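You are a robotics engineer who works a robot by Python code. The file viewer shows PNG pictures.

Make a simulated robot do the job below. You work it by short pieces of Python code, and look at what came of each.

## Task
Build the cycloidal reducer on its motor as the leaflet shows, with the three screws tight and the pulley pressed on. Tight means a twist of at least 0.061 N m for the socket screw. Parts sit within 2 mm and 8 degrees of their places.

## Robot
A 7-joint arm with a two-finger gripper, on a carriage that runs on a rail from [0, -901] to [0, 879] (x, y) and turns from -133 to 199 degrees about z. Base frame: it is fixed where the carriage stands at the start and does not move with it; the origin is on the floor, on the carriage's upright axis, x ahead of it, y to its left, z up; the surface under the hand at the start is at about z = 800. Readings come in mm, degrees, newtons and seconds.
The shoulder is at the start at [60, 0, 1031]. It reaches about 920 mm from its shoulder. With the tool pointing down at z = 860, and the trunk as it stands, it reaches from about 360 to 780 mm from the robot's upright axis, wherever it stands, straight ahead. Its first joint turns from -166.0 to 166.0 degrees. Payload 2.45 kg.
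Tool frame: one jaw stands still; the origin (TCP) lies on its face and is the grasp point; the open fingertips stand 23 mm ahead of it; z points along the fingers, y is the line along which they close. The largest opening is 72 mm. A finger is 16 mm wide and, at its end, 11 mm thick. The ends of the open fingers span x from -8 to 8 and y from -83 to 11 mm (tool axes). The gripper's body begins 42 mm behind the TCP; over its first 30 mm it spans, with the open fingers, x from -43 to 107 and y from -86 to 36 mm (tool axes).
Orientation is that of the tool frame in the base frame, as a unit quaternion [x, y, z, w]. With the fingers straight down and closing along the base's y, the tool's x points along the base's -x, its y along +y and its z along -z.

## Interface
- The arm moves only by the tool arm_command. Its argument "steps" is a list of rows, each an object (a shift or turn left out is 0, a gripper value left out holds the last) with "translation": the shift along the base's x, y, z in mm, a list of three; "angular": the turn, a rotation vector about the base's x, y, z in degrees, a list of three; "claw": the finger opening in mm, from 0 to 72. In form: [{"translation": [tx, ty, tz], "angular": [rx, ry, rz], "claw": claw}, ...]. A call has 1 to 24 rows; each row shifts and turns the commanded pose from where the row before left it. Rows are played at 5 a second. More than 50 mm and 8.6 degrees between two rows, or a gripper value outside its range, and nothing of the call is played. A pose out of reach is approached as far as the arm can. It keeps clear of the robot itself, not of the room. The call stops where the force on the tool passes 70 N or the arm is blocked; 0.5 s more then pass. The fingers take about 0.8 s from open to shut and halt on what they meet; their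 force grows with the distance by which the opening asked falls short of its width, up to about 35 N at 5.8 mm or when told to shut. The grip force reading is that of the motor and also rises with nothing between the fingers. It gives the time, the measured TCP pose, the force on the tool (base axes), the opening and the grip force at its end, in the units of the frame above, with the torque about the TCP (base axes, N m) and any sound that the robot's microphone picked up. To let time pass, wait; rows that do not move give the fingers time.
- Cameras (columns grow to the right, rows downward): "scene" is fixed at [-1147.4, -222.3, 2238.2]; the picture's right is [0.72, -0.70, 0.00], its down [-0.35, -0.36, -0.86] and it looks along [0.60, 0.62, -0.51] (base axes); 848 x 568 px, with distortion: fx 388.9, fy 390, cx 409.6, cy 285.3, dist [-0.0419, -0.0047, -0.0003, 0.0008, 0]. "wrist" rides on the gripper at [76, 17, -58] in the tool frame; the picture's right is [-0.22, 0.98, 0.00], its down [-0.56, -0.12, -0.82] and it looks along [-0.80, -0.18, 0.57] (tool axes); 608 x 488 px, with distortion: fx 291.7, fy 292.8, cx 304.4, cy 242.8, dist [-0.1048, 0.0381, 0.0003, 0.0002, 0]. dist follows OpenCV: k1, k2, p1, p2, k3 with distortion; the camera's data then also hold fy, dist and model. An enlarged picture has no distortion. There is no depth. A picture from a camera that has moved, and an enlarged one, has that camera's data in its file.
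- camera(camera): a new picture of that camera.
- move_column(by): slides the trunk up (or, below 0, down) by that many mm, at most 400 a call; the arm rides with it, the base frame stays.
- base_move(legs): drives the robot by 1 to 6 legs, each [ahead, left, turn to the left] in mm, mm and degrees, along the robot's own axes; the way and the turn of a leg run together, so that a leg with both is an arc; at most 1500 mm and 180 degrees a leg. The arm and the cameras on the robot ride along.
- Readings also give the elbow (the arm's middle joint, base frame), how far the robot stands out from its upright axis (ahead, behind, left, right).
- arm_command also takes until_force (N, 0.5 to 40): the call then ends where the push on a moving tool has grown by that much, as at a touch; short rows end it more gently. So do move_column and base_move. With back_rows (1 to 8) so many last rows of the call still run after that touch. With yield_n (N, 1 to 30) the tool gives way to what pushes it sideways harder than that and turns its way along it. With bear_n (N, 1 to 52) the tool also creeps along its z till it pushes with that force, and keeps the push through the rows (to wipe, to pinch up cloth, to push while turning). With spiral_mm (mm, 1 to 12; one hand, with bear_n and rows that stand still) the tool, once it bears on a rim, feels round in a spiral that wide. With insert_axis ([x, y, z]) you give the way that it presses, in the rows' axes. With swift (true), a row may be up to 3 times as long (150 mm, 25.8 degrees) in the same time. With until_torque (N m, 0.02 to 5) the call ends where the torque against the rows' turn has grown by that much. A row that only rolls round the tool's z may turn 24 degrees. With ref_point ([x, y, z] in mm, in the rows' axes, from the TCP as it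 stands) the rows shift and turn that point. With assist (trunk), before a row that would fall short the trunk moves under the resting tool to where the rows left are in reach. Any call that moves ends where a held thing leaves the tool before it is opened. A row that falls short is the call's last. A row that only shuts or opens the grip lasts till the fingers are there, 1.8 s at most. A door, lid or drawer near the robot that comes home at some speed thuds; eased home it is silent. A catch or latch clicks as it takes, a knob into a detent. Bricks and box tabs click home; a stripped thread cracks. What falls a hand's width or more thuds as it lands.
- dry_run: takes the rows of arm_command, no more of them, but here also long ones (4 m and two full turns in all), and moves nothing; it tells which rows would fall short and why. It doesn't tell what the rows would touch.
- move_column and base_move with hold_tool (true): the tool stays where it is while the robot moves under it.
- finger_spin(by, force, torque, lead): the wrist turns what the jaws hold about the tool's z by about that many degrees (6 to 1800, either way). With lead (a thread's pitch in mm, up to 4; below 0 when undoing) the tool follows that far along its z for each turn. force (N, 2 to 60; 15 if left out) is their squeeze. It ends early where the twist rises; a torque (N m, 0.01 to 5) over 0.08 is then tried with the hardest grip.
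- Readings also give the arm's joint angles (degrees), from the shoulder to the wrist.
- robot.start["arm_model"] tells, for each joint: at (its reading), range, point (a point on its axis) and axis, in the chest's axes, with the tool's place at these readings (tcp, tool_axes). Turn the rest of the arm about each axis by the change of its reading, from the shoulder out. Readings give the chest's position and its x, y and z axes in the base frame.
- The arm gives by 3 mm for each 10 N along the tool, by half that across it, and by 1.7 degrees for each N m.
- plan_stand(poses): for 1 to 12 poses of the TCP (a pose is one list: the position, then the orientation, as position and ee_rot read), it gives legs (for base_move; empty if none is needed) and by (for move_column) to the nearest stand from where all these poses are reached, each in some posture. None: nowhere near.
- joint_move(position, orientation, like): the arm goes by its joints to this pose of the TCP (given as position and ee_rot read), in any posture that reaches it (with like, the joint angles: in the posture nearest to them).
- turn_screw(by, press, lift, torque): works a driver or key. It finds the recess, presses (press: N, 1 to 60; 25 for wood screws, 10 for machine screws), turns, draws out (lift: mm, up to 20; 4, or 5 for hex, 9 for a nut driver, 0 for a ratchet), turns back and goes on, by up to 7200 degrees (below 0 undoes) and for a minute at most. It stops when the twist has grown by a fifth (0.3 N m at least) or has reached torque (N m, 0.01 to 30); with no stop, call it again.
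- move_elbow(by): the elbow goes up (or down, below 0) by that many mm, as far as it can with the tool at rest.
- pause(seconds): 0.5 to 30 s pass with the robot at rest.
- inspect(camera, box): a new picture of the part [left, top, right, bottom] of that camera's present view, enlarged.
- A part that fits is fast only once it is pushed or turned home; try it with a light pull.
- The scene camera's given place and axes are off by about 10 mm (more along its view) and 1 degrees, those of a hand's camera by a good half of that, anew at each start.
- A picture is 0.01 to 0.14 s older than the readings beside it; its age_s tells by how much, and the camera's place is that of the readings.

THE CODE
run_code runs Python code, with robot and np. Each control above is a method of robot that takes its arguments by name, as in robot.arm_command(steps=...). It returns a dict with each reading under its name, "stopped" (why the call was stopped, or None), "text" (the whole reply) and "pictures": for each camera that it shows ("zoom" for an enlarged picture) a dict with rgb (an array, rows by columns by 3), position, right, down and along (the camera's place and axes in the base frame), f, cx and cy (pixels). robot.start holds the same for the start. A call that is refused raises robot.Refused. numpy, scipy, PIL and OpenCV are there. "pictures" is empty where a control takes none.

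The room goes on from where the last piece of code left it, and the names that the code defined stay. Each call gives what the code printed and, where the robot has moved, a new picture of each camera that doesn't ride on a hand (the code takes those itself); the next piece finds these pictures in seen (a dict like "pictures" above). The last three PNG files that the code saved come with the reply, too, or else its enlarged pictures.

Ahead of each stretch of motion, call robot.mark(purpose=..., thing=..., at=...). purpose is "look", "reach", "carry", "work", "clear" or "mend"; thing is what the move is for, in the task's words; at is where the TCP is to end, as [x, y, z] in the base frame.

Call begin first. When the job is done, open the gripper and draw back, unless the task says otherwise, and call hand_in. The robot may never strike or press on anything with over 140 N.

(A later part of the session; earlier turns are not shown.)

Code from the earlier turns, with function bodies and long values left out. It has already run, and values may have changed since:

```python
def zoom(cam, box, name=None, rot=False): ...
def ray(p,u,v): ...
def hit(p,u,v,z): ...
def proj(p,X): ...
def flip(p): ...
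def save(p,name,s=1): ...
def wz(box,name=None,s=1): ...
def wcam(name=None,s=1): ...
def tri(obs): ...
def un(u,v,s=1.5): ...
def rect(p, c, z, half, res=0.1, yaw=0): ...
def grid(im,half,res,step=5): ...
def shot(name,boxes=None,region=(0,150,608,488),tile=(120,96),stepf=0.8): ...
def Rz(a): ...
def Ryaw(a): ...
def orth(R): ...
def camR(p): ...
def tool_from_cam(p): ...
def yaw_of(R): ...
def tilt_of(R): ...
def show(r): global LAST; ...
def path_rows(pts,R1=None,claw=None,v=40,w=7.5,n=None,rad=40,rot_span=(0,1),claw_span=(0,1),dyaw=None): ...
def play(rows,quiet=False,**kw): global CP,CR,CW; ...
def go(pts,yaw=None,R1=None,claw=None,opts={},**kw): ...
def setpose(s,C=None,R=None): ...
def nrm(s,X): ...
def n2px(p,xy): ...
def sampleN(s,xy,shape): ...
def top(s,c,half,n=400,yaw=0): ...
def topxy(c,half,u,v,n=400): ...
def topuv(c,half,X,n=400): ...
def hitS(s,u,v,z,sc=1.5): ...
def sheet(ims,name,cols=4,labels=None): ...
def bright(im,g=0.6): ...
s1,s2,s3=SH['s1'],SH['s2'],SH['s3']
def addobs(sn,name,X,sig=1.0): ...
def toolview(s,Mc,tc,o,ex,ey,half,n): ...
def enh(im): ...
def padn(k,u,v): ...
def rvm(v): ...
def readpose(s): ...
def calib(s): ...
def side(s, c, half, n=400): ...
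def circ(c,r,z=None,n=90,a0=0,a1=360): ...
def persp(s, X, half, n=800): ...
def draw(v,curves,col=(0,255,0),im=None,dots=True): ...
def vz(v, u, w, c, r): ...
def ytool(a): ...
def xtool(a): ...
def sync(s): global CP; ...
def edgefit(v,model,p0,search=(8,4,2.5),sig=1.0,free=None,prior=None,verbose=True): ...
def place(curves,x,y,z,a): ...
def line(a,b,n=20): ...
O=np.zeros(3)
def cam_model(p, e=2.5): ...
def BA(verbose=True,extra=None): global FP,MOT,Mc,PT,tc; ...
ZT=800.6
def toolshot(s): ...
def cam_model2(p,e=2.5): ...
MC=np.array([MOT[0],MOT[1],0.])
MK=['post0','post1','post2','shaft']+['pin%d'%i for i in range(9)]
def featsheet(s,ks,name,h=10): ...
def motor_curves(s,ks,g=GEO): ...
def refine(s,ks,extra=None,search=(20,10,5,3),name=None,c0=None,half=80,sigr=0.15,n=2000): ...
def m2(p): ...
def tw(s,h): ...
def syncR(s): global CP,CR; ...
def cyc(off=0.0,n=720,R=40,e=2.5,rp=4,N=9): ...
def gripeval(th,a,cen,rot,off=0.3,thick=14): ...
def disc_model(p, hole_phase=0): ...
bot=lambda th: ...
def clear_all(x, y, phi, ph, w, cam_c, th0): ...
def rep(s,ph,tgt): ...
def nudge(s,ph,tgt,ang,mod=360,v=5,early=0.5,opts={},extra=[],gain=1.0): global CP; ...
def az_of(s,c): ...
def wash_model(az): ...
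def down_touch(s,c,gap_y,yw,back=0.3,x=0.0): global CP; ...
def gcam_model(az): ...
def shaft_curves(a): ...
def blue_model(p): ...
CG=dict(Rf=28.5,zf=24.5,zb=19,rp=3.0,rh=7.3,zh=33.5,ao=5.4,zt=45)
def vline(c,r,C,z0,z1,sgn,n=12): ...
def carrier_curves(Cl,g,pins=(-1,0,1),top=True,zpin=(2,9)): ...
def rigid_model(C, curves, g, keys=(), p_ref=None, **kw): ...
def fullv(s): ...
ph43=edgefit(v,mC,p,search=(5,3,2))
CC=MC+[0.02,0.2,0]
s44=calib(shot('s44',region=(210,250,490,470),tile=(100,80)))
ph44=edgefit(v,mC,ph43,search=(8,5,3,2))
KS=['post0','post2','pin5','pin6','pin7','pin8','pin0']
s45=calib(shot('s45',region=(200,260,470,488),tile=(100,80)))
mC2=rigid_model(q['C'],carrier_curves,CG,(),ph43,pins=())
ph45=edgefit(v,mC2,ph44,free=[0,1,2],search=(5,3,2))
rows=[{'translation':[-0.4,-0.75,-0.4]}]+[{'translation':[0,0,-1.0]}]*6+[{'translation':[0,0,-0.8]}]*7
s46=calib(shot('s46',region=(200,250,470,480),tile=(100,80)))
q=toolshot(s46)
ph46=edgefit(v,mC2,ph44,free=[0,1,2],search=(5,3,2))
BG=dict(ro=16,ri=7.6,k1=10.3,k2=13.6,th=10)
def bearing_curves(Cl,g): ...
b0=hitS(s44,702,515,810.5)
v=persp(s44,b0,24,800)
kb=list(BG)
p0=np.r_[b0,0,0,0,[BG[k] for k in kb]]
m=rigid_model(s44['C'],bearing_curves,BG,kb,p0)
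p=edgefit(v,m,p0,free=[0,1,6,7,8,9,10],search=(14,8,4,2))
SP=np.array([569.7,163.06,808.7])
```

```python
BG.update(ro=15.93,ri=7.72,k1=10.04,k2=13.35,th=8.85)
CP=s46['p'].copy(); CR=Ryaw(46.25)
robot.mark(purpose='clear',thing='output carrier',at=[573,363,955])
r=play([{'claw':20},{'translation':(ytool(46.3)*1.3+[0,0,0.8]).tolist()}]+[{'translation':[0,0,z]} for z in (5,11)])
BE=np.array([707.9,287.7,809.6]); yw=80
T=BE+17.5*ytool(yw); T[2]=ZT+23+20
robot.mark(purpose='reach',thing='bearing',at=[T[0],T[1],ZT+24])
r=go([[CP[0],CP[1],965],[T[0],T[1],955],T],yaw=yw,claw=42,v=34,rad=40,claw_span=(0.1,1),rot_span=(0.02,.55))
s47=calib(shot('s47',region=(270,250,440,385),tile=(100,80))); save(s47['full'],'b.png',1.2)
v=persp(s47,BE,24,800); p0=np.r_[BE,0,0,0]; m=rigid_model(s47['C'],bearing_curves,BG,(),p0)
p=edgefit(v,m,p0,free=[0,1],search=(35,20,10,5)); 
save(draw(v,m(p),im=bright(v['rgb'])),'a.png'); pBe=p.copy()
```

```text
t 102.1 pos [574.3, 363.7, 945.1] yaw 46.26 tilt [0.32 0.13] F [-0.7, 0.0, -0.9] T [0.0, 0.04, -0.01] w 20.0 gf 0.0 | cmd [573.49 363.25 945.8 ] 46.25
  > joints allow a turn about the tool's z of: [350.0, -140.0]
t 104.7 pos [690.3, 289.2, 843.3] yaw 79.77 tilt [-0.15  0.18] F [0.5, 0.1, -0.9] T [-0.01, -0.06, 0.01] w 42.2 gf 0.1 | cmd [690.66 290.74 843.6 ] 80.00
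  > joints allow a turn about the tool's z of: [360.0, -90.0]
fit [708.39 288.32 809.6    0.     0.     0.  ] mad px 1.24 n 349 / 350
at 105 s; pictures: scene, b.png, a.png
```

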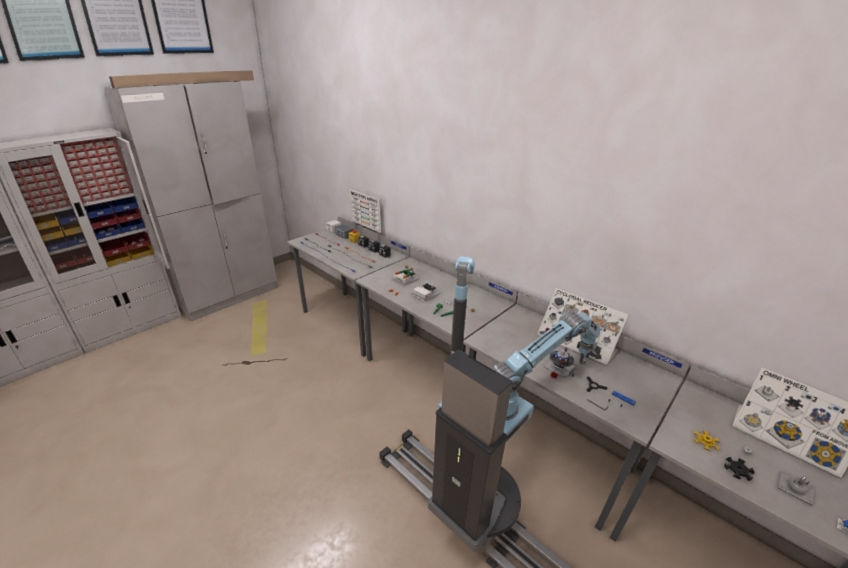

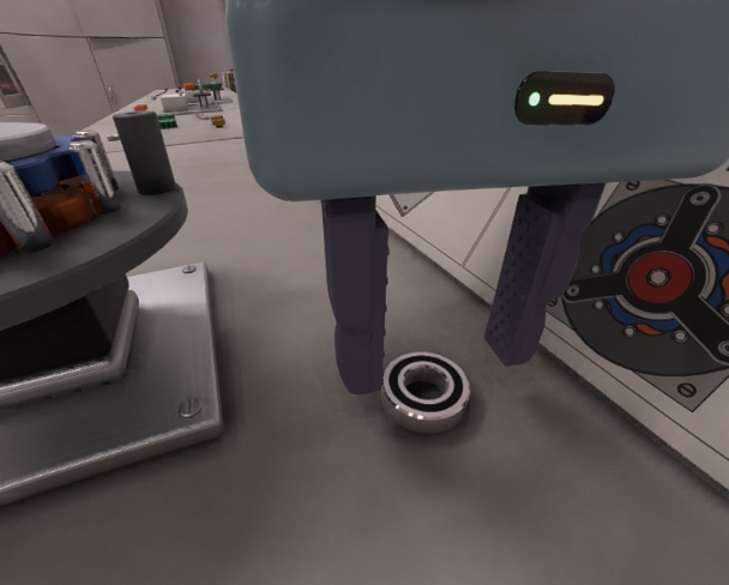

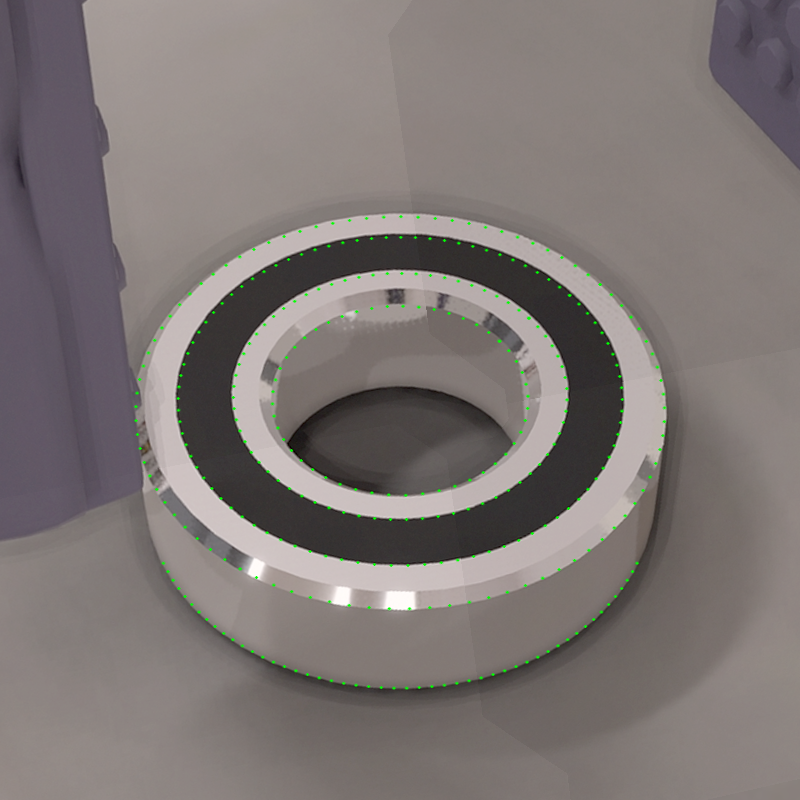

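```python
BG.update(ro=16,th=9,sz=0.1)
def bearing_curves(Cl,g):
    az=np.degrees(np.arctan2(Cl[1],Cl[0]))
    return [circ([0,0,g['sz']],g['k1'],n=70),circ([0,0,g['sz']],g['k2'],n=90),circ([0,0,-.6],g['ro'],n=90),circ([0,0,-.6],g['ri'],n=50),circ([0,0,-g['th']+.6],g['ro'],n=50,a0=az-65,a1=az+65)]
kb=['ri','k1','k2','sz']; p0=np.r_[pBe,[BG[k] for k in kb]]; m=rigid_model(s47['C'],bearing_curves,BG,kb,p0)
p=edgefit(v,m,p0,free=[0,1,2,6,7,8,9],search=(6,4,2)); BG.update(dict(zip(kb,p[6:])))
it=s47['Rt'].T@(p[:3]-s47['p']); print('in tool',it)
CP=s47['p'].copy(); T=CP+0.8*(xtool(80)*it[0]+ytool(80)*(it[1]+17.3)); 
r=go([T+[0,0,-6],T+[0,0,-(it[2]-15.3)]],v=7,rad=3,opts=dict(until_force=4))
s48=calib(shot('s48',region=(280,245,420,355),tile=(100,80)))
q=toolshot(s48); p0=np.array([0,-17.3,-15.3,0,0,0.]); mB=rigid_model(q['C'],bearing_curves,BG,(),p0); v=persp(q,p0[:3],24,800)
p=edgefit(v,mB,p0,free=[0,1],search=(35,20,10,5)); p=edgefit(v,mB,p,free=[0,1,2],search=(8,4,2))
save(draw(v,mB(p),im=bright(v['rgb'])),'a.png',.7)
```

```text
fit [708.42 288.36 809.68   0.     0.     0.     7.79  10.12  13.47   0.08] mad px 0.27 n 338 / 350
in tool [ -1.78 -18.64  33.91]
t 106.6 pos [691.9, 292.7, 824.9] yaw 79.77 tilt [-0.15  0.18] F [-0.6, 0.0, -0.4] T [-0.02, -0.01, 0.03] w 42.2 gf 0.1 | cmd [691.14 291.06 825.02] 80.00
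  > joints allow a turn about the tool's z of: [340.0, -90.0]
fit [ -1.78 -17.01 -15.3    0.     0.     0.  ] mad px 0.73 n 341 / 350
fit [ -1.55 -17.14 -15.57   0.     0.     0.  ] mad px 0.49 n 337 / 350
at 107 s; pictures: scene, a.png
```

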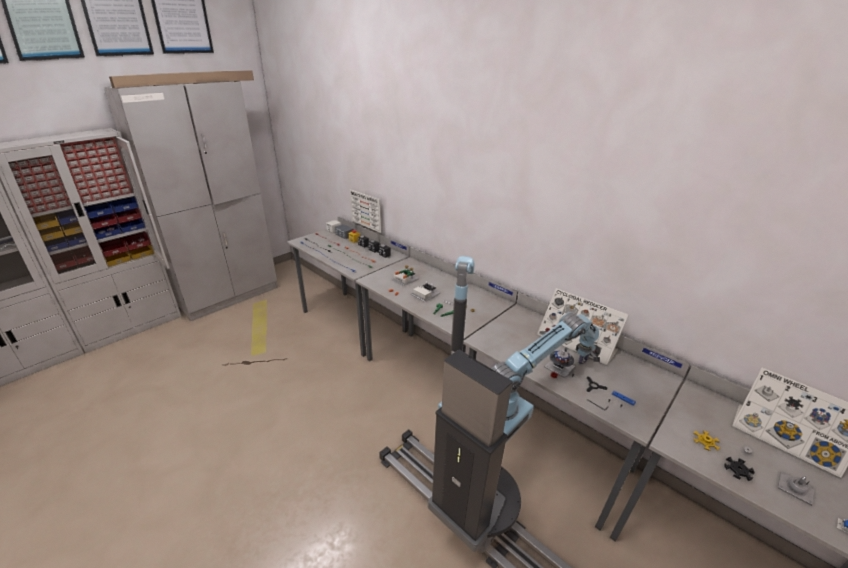

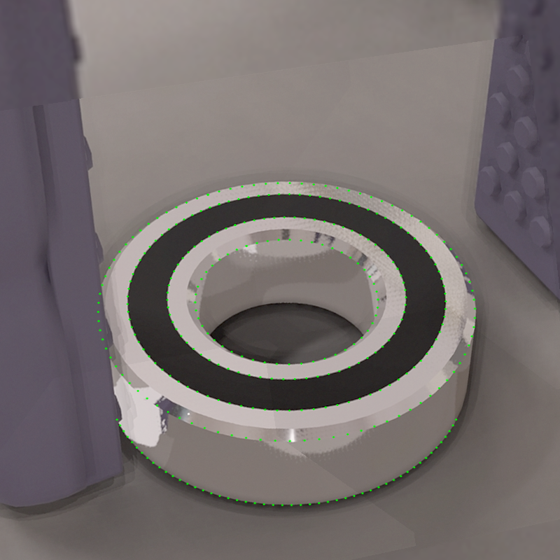

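```python
CP=s48['p'].copy()
r=play([{'claw':0}])
s49=calib(shot('s49',region=(280,245,420,355),tile=(100,80)))
q=toolshot(s49); v=persp(q,[-1.5,-15.5,-15.5],24,800)
p=edgefit(v,mB,[-1.5,-15.5,-15.5,0,0,0],free=[0,1],search=(20,10,5)); ph49=edgefit(v,mB,p,free=[0,1,2],search=(8,4,2))
assert r['width']>30
yw=65; T=MC+[0.4,0.1,919+9]-Rz(yw)@ph49[:3]; print(T)
robot.mark(purpose='carry',thing='bearing',at=(T-[0,0,26.4]).tolist())
r=go([[CP[0],CP[1],962],[T[0],T[1],962],T],yaw=yw,rad=35,v=32,rot_span=(0.4,0.95))
s50=calib(shot('s50',region=(200,245,490,488),tile=(100,80)))
q=toolshot(s50); v=persp(q,[-1.5,-15.5,-15.5],24,800); ph50=edgefit(v,mB,ph49,free=[0,1,2],search=(8,4,2))
KS=['post0','pin6','pin7','pin8','pin0','pin1']
v=refine(s50,KS,name='a.png'); d,a=rep(s50,ph50,MC)
def carrier_low(Cl,g):
    az=np.degrees(np.arctan2(Cl[1],Cl[0]))
    return [circ([0,0,g['zf']-.6],g['Rf'],n=100,a0=az-110,a1=az+110),circ([0,0,g['zf']],g['Rf']-.6,n=50,a0=az-50,a1=az+50),circ([0,0,g['zb']+.6],g['Rf'],n=60,a0=az-60,a1=az+60),circ([0,0,g['zf']],g['rh'],n=25,a0=az-70,a1=az+70)]
p0=np.array([MC[0]+.4,MC[1],868.8,1.4,0,0]); m=rigid_model(s50['C'],carrier_low,CG,(),p0); v=persp(s50,MC+[0,0,895],40,1000)
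pCs=edgefit(v,m,p0,free=[0,1,2],search=(8,4,2)); print('carrier',pCs[:3]-MC); save(draw(v,m(pCs),im=bright(v['rgb'])),'b.png',.8)
```

```text
t 107.3 pos [692.0, 292.8, 825.1] yaw 80.18 tilt [-0.15  0.18] F [0.5, -0.1, 0.3] T [0.01, 0.0, 0.01] w 30.4 gf 33.7 | cmd [691.76 293.   825.21] 80.00
  > mean force: [0.04, 0.03, 0.12]
  > joints allow a turn about the tool's z of: [340.0, -90.0]
fit [ -2.2  -15.19 -15.5    0.     0.     0.  ] mad px 0.88 n 324 / 350
fit [ -1.86 -15.35 -15.91   0.     0.     0.  ] mad px 0.28 n 322 / 350
[564.94 367.09 943.91]
t 110.0 pos [564.5, 366.4, 941.8] yaw 65.25 tilt [-0.19 -0.12] F [-0.8, -0.1, -1.1] T [-0.01, 0.02, 0.01] w 30.4 gf 33.7 | cmd [564.94 367.09 943.91] 65.00
  > joints allow a turn about the tool's z of: [360.0, -120.0]
fit [ -1.86 -15.31 -15.88   0.     0.     0.  ] mad px 0.40 n 314 / 350
fit [-0.95  0.64  0.26 -0.06 -0.05  0.01] mad px 0.31 n 381 / 500
tool [565.39 366.27 941.58] yaw 65.19 tilt [-0.13 -0.08] vs reading [ 0.99 -0.69 -0.25]
off [  0.8   -0.68 925.68] angle 65.19 part tilt [0.13 0.08]
fit [578.07 358.8  868.41   1.4    0.     0.  ] mad px 0.25 n 221 / 235
carrier [  0.4   -0.02 868.41]
at 110 s; pictures: scene, a.png, b.png
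```

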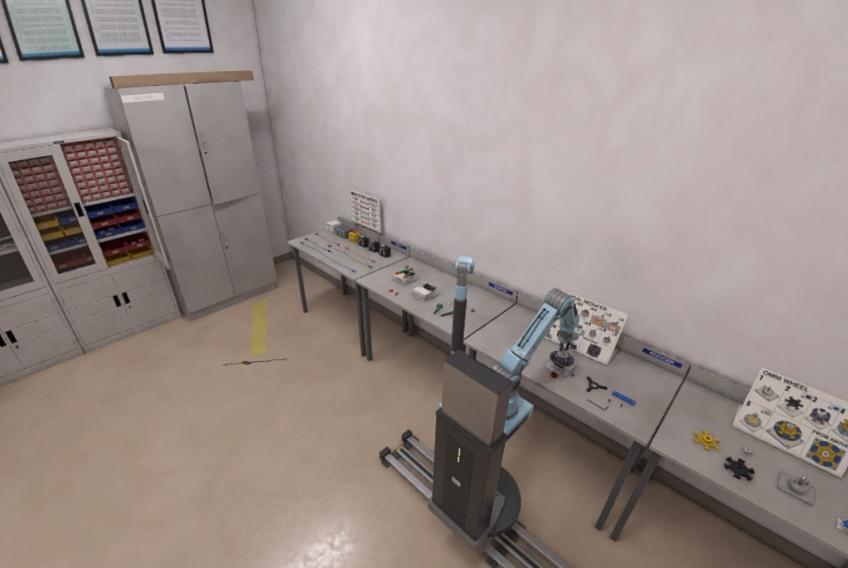

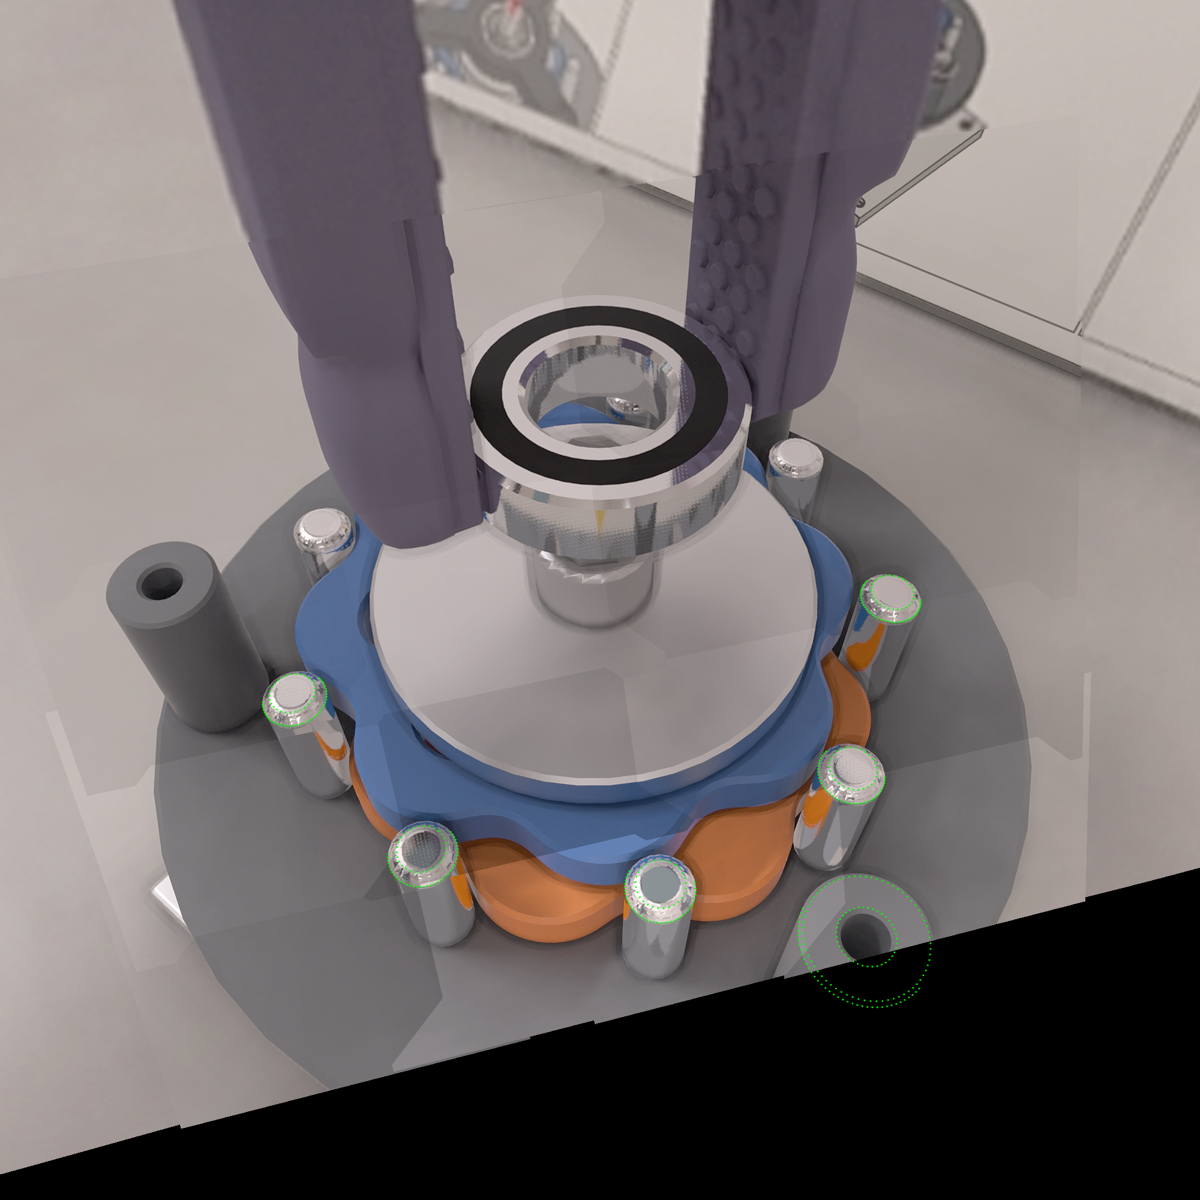

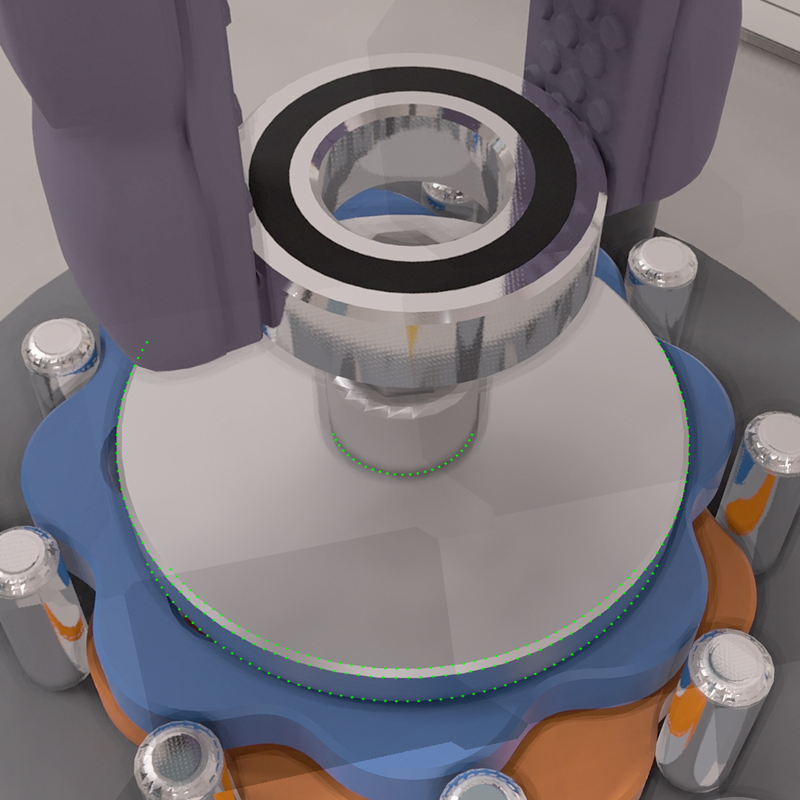

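```python
CH=MC+[0.35,0,0]
KS=['post0','post2','pin6','pin7','pin8','pin0','pin1']
r=nudge(s50,ph50,CH+[0,0,904+9],None,v=4,early=.25,gain=0.7,opts=dict(until_force=4))
s51=calib(shot('s51',region=(190,260,470,480),tile=(100,80))); v=refine(s51,KS,name='a.png'); d,a=rep(s51,ph50,CH)
```

```text
off [ 0.45 -0.68 12.68] angle 65.19 part tilt [0.13 0.08]
t 111.5 pos [565.2, 367.7, 929.7] yaw 65.25 tilt [0. 0.] F [-0.4, -0.2, -0.4] T [0.02, 0.03, 0.0] w 30.4 gf 33.2 | cmd [565.07 366.75 928.9 ] 65.00
  > joints allow a turn about the tool's z of: [360.0, -130.0]
fit [-0.28  1.09  0.11  0.04 -0.05 -0.04] mad px 0.25 n 529 / 650
tool [564.91 366.87 929.75] yaw 65.26 tilt [ 0.   -0.12] vs reading [ 0.31 -1.07 -0.1 ]
off [  0.02  -0.08 913.89] angle 65.26 part tilt [-0.    0.12]
at 112 s; pictures: scene, a.png
```

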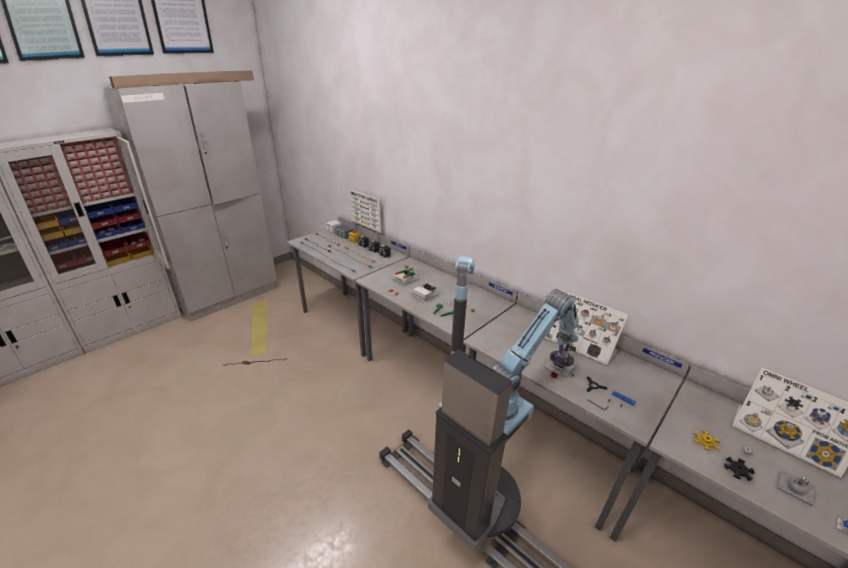

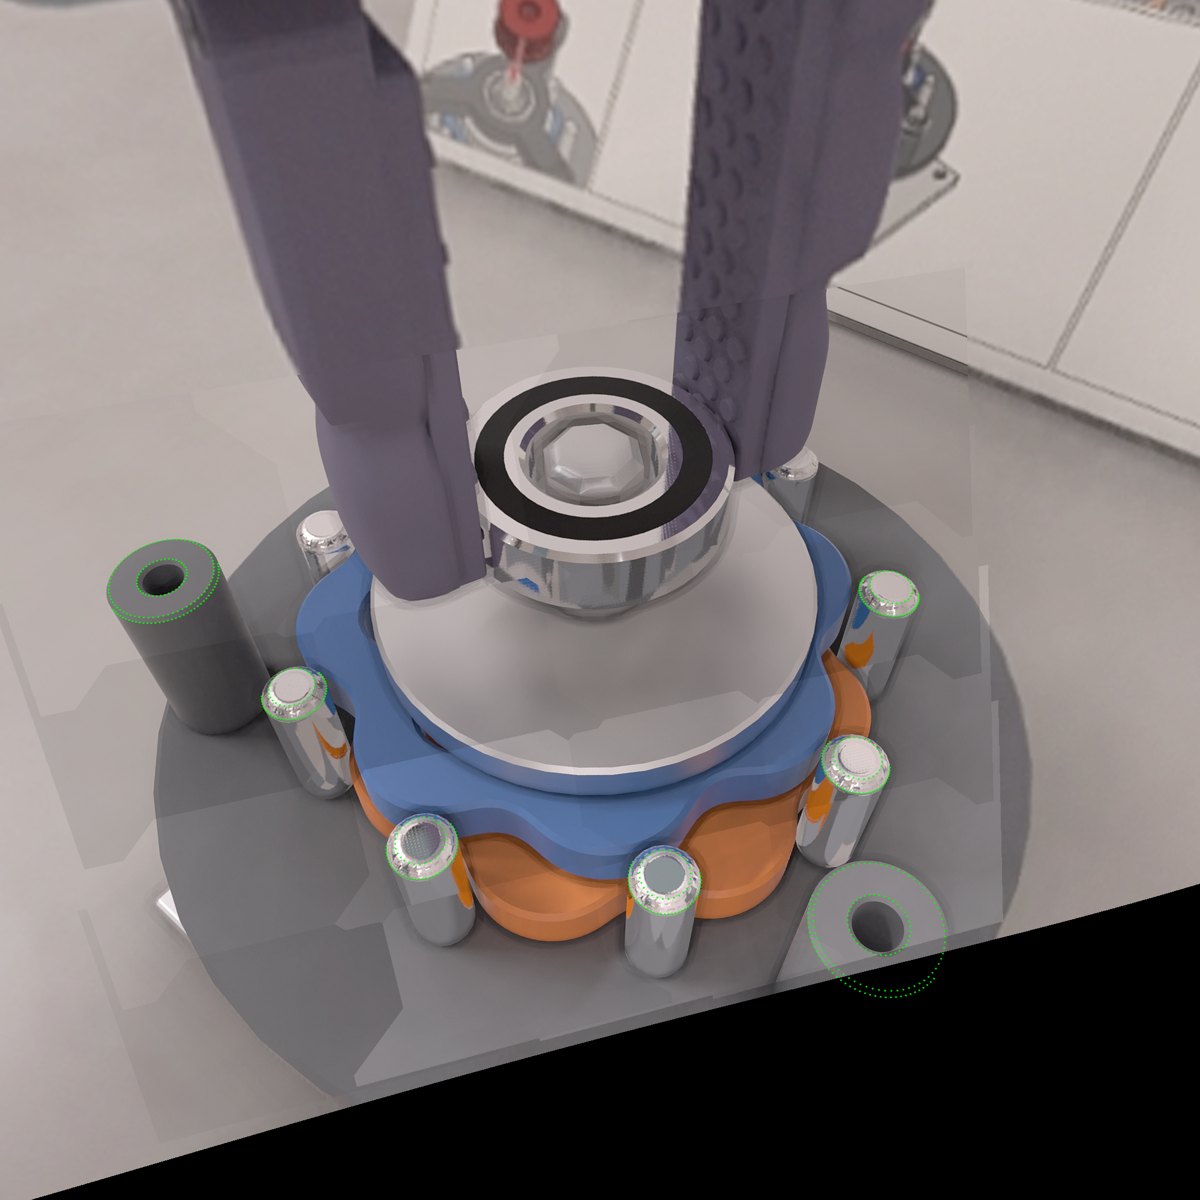

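```python
CP=s51['p'].copy()
rows=[{'translation':[0,0,-1.4]}]*3+[{'translation':[0,0,-2.2]}]*3+[{'translation':[0,0,-0.9]}]*7
r=play(rows,until_force=8)
s52=calib(shot('s52',region=(190,245,470,470),tile=(100,80))); v=refine(s52,KS,name='a.png')
q=toolshot(s52); v=persp(q,[-1.5,-15.5,-15.5],24,800); ph52=edgefit(v,mB,ph50,free=[0,1,2],search=(8,4,2)); d,a=rep(s52,ph52,MC)
```

```text
t 114.8 pos [564.1, 367.3, 917.4] yaw 65.25 tilt [ 0.22 -0.13] F [-0.3, 0.8, 0.6] T [0.02, 0.01, 0.0] w 30.4 gf 33.5 | cmd [564.1 367.3 917.4] 65.00
STOPPED: stopped in row 13: the force on the tool changed by as much as was asked; the commanded pose now lies on the row's line, as far along as the tool got
  > joints allow a turn about the tool's z of: [360.0, -130.0]
  > stopped in row 13: the force on the tool changed by as much as was asked; the commanded pose now lies on the row's line, as far along as the tool got
fit [-0.34  0.86  0.39 -0.01 -0.06 -0.07] mad px 0.27 n 561 / 650
tool [564.34 366.92 916.54] yaw 65.26 tilt [ 0.24 -0.14] vs reading [ 0.36 -0.88 -0.38]
fit [ -1.96 -15.27 -15.81   0.     0.     0.  ] mad px 0.47 n 276 / 350
off [ -0.21  -0.1  900.81] angle 65.26 part tilt [-0.24  0.14]
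at 115 s; pictures: scene, a.png
```

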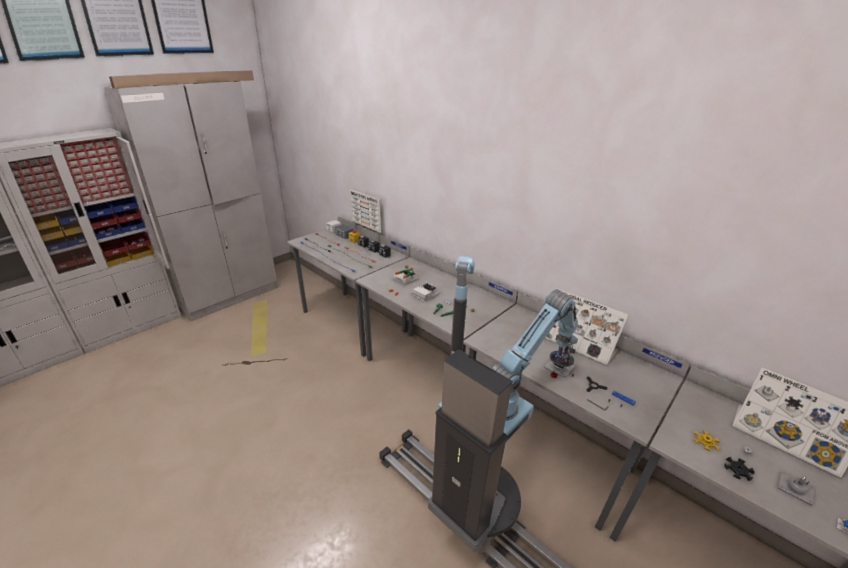

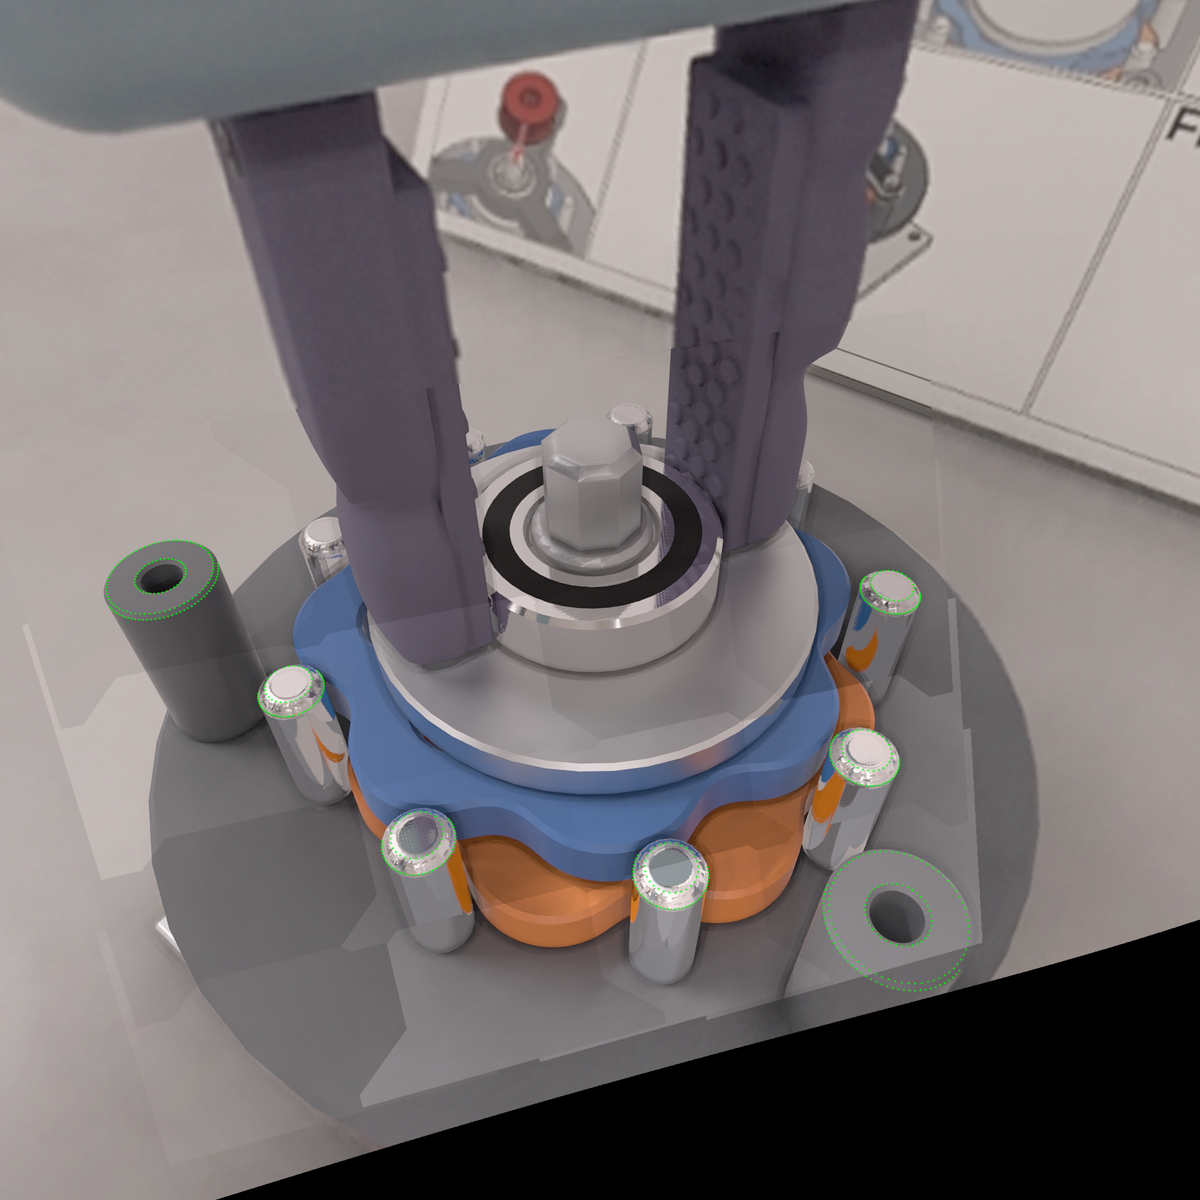

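```python
SG=dict(ro=25,ri=16.2,hw=9,rp=9.5,rh=2.75,th=8,Rh=55)
def spider_curves(Cl,g):
    az=np.degrees(np.arctan2(Cl[1],Cl[0])); dz=-.7
    cs=[circ([0,0,dz],g['ri'],n=90),circ([0,0,-g['th']+.7],g['ri'],n=30,a0=az+130,a1=az+230)]
    for k in range(3):
        R=Rz(120*k)
        for c in (circ([0,0,dz],g['ro'],n=36,a0=24,a1=96),circ([g['Rh'],0,dz],g['rp'],n=40,a0=-95,a1=95),circ([g['Rh'],0,dz],g['rh'],n=30),line([26,g['hw'],dz],[50,g['hw'],dz],24),line([26,-g['hw'],dz],[50,-g['hw'],dz],24)): cs.append(c@R.T)
    return cs
CP=s52['p'].copy(); CR=Ryaw(65.1)
robot.mark(purpose='clear',thing='bearing',at=[563,368,955])
r=play([{'claw':38},{'translation':(ytool(65)*1.3+[0,0,0.8]).tolist()}]+[{'translation':[0,0,z]} for z in (5,11,16)])
yw=54; T=SP-6.0*xtool(yw)+26.8*ytool(yw); T[2]=ZT+23+20
robot.mark(purpose='reach',thing='black cover',at=[T[0],T[1],ZT+24])
r=go([[CP[0],CP[1],962],[T[0],T[1]+25,945],[T[0],T[1],885],T],yaw=yw,claw=60,v=40,rad=45,claw_span=(0.1,1))
s53=calib(shot('s53',region=(180,210,580,440),tile=(110,88))); save(s53['full'],'b.png',1.2)
v=persp(s53,SP,75,1400); p0=np.r_[SP[:2],808.6,54,0,0]; m=rigid_model(s53['C'],spider_curves,SG,(),p0)
p=edgefit(v,m,p0,free=[0,1,3],search=(25,15,8,4))
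kb=['ro','ri','hw','rp','rh','th']; p0=np.r_[p,[SG[k] for k in kb]]; m=rigid_model(s53['C'],spider_curves,SG,kb,p0)
p=edgefit(v,m,p0,free=list(range(12)),search=(4,3,2)); pS=p.copy()
save(draw(v,m(p),im=bright(v['rgb'],.5)),'a.png',.85)
it=s53['Rt'].T@(p[:3]-s53['p']); print('in tool',it,p[3]-yaw_of(s53['Rt']))
```

```text
t 116.5 pos [563.7, 367.7, 950.8] yaw 65.25 tilt [0.13 0.22] F [0.3, -0.4, 0.3] T [0.02, 0.01, 0.01] w 38.5 gf 0.0 | cmd [563.16 367.47 949.34] 65.10
  > joints allow a turn about the tool's z of: [360.0, -120.0]
t 118.8 pos [552.0, 184.1, 844.0] yaw 54.00 tilt [-0.    0.26] F [1.0, -0.3, -0.3] T [-0.02, 0.0, 0.02] w 59.1 gf 0.1 | cmd [551.55 183.67 843.6 ] 54.00
  > joints allow a turn about the tool's z of: [360.0, -120.0]
fit [569.31 162.97 808.6   53.89   0.     0.  ] mad px 0.72 n 535 / 582
fit [569.6  163.07 808.25  53.88   0.02  -0.05  24.95  16.32   8.98   9.38
   2.89   8.37] mad px 0.25 n 536 / 582
in tool [  7.   -26.42  35.56] -0.157779035402271
at 119 s; pictures: scene, b.png, a.png
```

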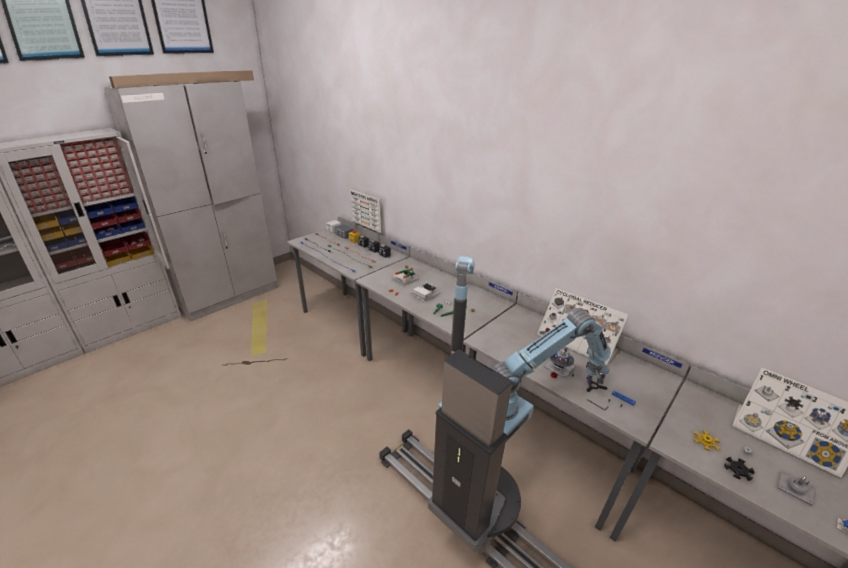

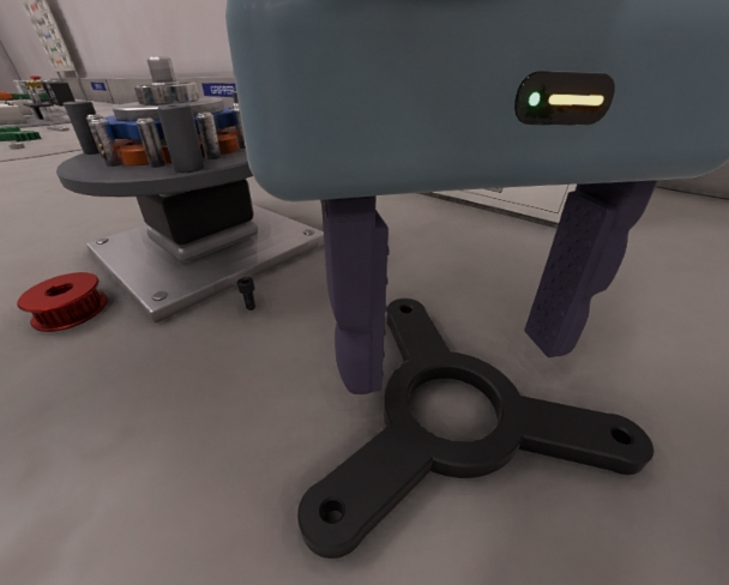

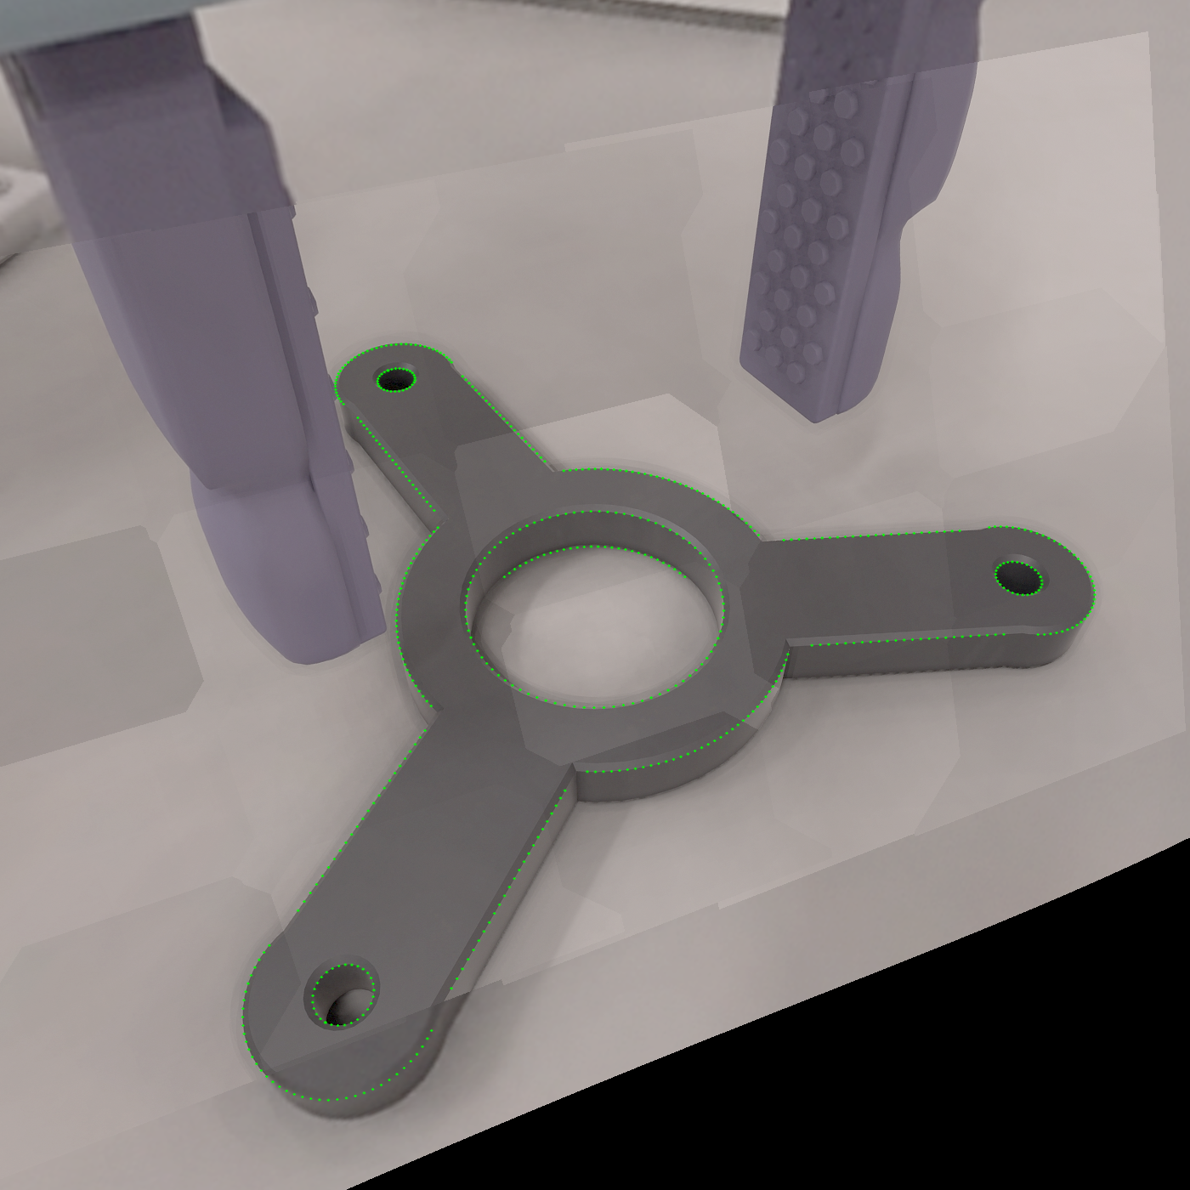

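```python
SG.update(dict(zip(kb,pS[6:])))
CP=s53['p'].copy(); T=CP+xtool(54)*1.3
r=go([T+[0,0,-7],T+[0,0,-(35.56-16.3)]],v=7,rad=3,opts=dict(until_force=4))
s54=calib(shot('s54',region=(200,215,560,430),tile=(120,96)))
q=toolshot(s54); p0=np.array([-5.6,-26.4,-16.3,-.1,0,0.]); mS=rigid_model(q['C'],spider_curves,SG,(),p0); v=persp(q,p0[:3],75,1400)
p=edgefit(v,mS,p0,free=[0,1,2],search=(20,10,5)); p=edgefit(v,mS,p,search=(5,3,2))
save(draw(v,mS(p),im=bright(v['rgb'],.5)),'a.png',.6)
```

```text
t 120.3 pos [550.4, 181.1, 824.3] yaw 54.00 tilt [0.1  0.31] F [0.0, -0.3, 1.3] T [-0.04, 0.02, 0.01] w 59.1 gf 0.1 | cmd [551.57 183.03 824.65] 54.00
  > joints allow a turn about the tool's z of: [360.0, -120.0]
fit [ -3.84 -25.53 -15.87  -0.1    0.     0.  ] mad px 0.95 n 550 / 582
fit [ -3.75 -25.48 -15.89  -0.01  -0.24   0.13] mad px 0.29 n 519 / 582
at 120 s; pictures: scene, a.png
```

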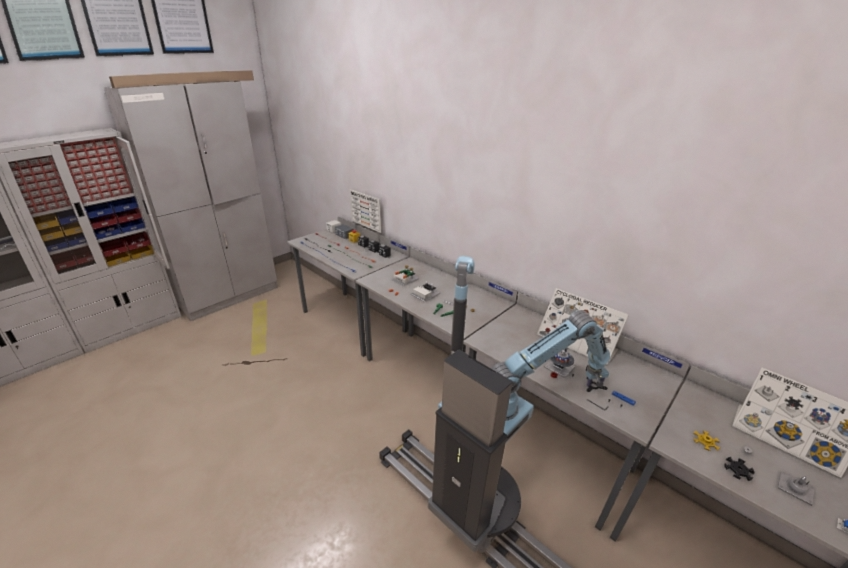

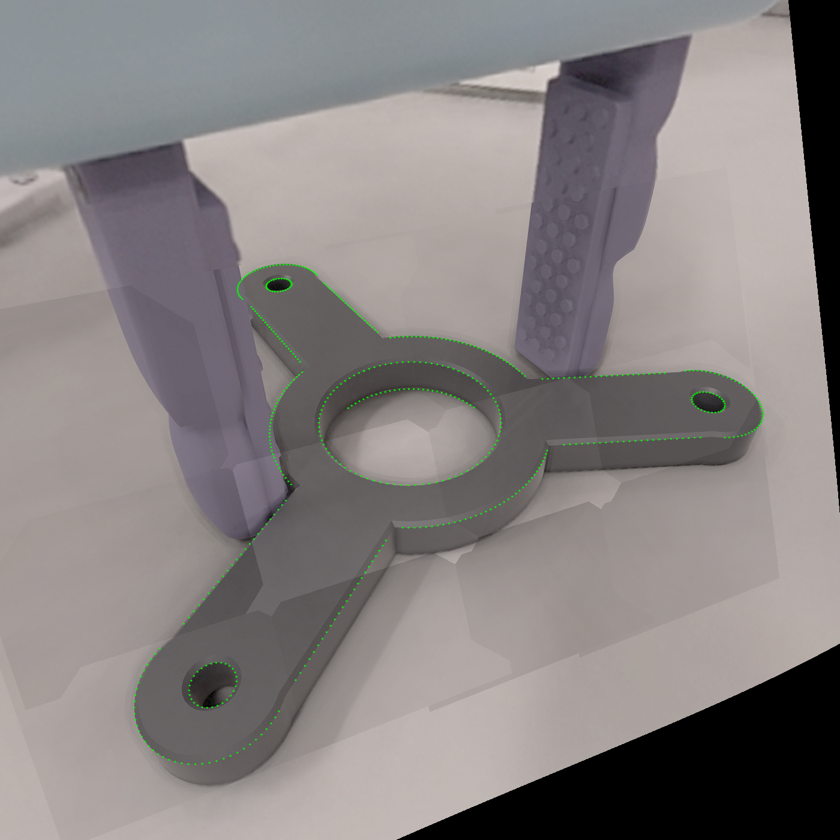

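```python
CP=s54['p'].copy()
r=play([{'translation':(xtool(54)*-1.2+ytool(54)*0.2).tolist()},{'claw':0}])
s55=calib(shot('s55',region=(200,215,560,430),tile=(120,96)))
q=toolshot(s55); p0=np.array([-5.2,-24.5,-15.9,0,0,0.]); v=persp(q,p0[:3],75,1400)
p=edgefit(v,mS,p0,free=[0,1,2,3],search=(20,10,5)); ph55=edgefit(v,mS,p,search=(5,3,2))
save(draw(v,mS(ph55),im=bright(v['rgb'],.5)),'a.png',.6)
```

```text
t 121.4 pos [550.6, 182.3, 824.0] yaw 54.00 tilt [0.1  0.31] F [0.3, -0.1, -0.1] T [0.0, 0.03, 0.06] w 47.3 gf 33.2 | cmd [551.28 182.13 824.59] 54.00
  > joints allow a turn about the tool's z of: [360.0, -120.0]
fit [ -6.06 -23.47 -15.79   0.2    0.     0.  ] mad px 0.56 n 534 / 582
fit [ -6.01 -23.48 -15.91   0.08  -0.23   0.15] mad px 0.30 n 499 / 582
at 121 s; pictures: scene, a.png
```

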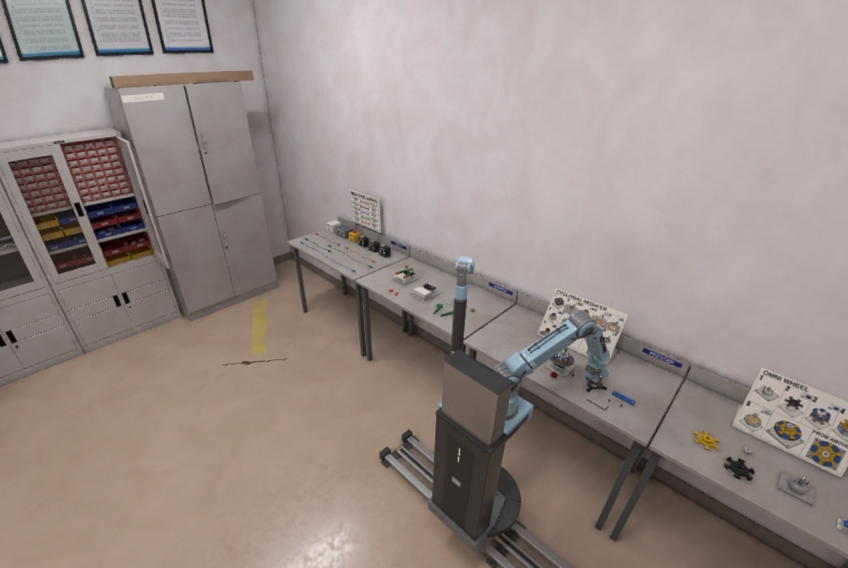

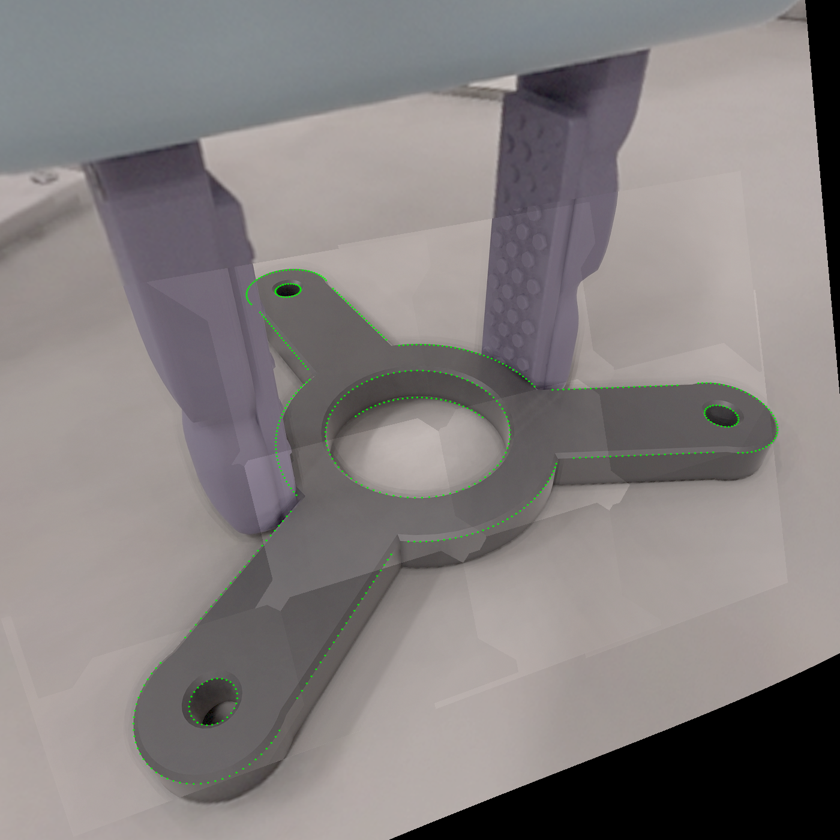

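```python
CP=s55['p'].copy()
yw=10-ph55[3]; T=MC+[0,0,918+8]-Rz(yw)@ph55[:3]
robot.mark(purpose='carry',thing='black cover',at=(T-[0,0,24]).tolist())
r=play([{'translation':[0,0,z]} for z in (2,5,7)])
s56=calib(shot('s56',region=(200,215,560,430),tile=(130,104)))
q=toolshot(s56); v=persp(q,ph55[:3],75,1400); ph56=edgefit(v,mS,ph55,search=(10,5,3,2))
assert np.abs(ph56[:3]-ph55[:3]).max()<0.5 and np.abs(ph56[3:]-ph55[3:]).max()<1
r=go([[CP[0],CP[1],962],[T[0],T[1],962],T],yaw=yw,rad=40,v=32,rot_span=(0.1,0.9))
s57=calib(shot('s57',region=(170,215,570,488),tile=(120,96))); save(s57['full'],'b.png',1.5)
q=toolshot(s57); v=persp(q,ph55[:3],75,1400); ph57=edgefit(v,mS,ph56,search=(10,5,3,2))
featsheet(s57,MK,'a.png')
```

```text
t 122.4 pos [553.1, 184.2, 839.3] yaw 54.00 tilt [0.1  0.31] F [0.1, 0.0, -0.9] T [-0.02, -0.02, -0.03] w 47.3 gf 33.7 | cmd [551.25 182.71 838.56] 54.00
  > joints allow a turn about the tool's z of: [360.0, -120.0]
fit [ -6.02 -23.49 -15.89   0.08  -0.22   0.13] mad px 0.45 n 521 / 582
t 125.7 pos [580.3, 385.8, 939.4] yaw 9.76 tilt [ 0.13 -0.22] F [-0.9, -0.1, 0.2] T [-0.03, 0.0, 0.0] w 47.3 gf 34.5 | cmd [579.55 382.98 941.9 ] 9.92
  > joints allow a turn about the tool's z of: [310.0, -180.0]
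fit [ -6.02 -23.48 -15.88   0.1   -0.22   0.12] mad px 0.41 n 515 / 582
at 126 s; pictures: scene, b.png, a.png
```

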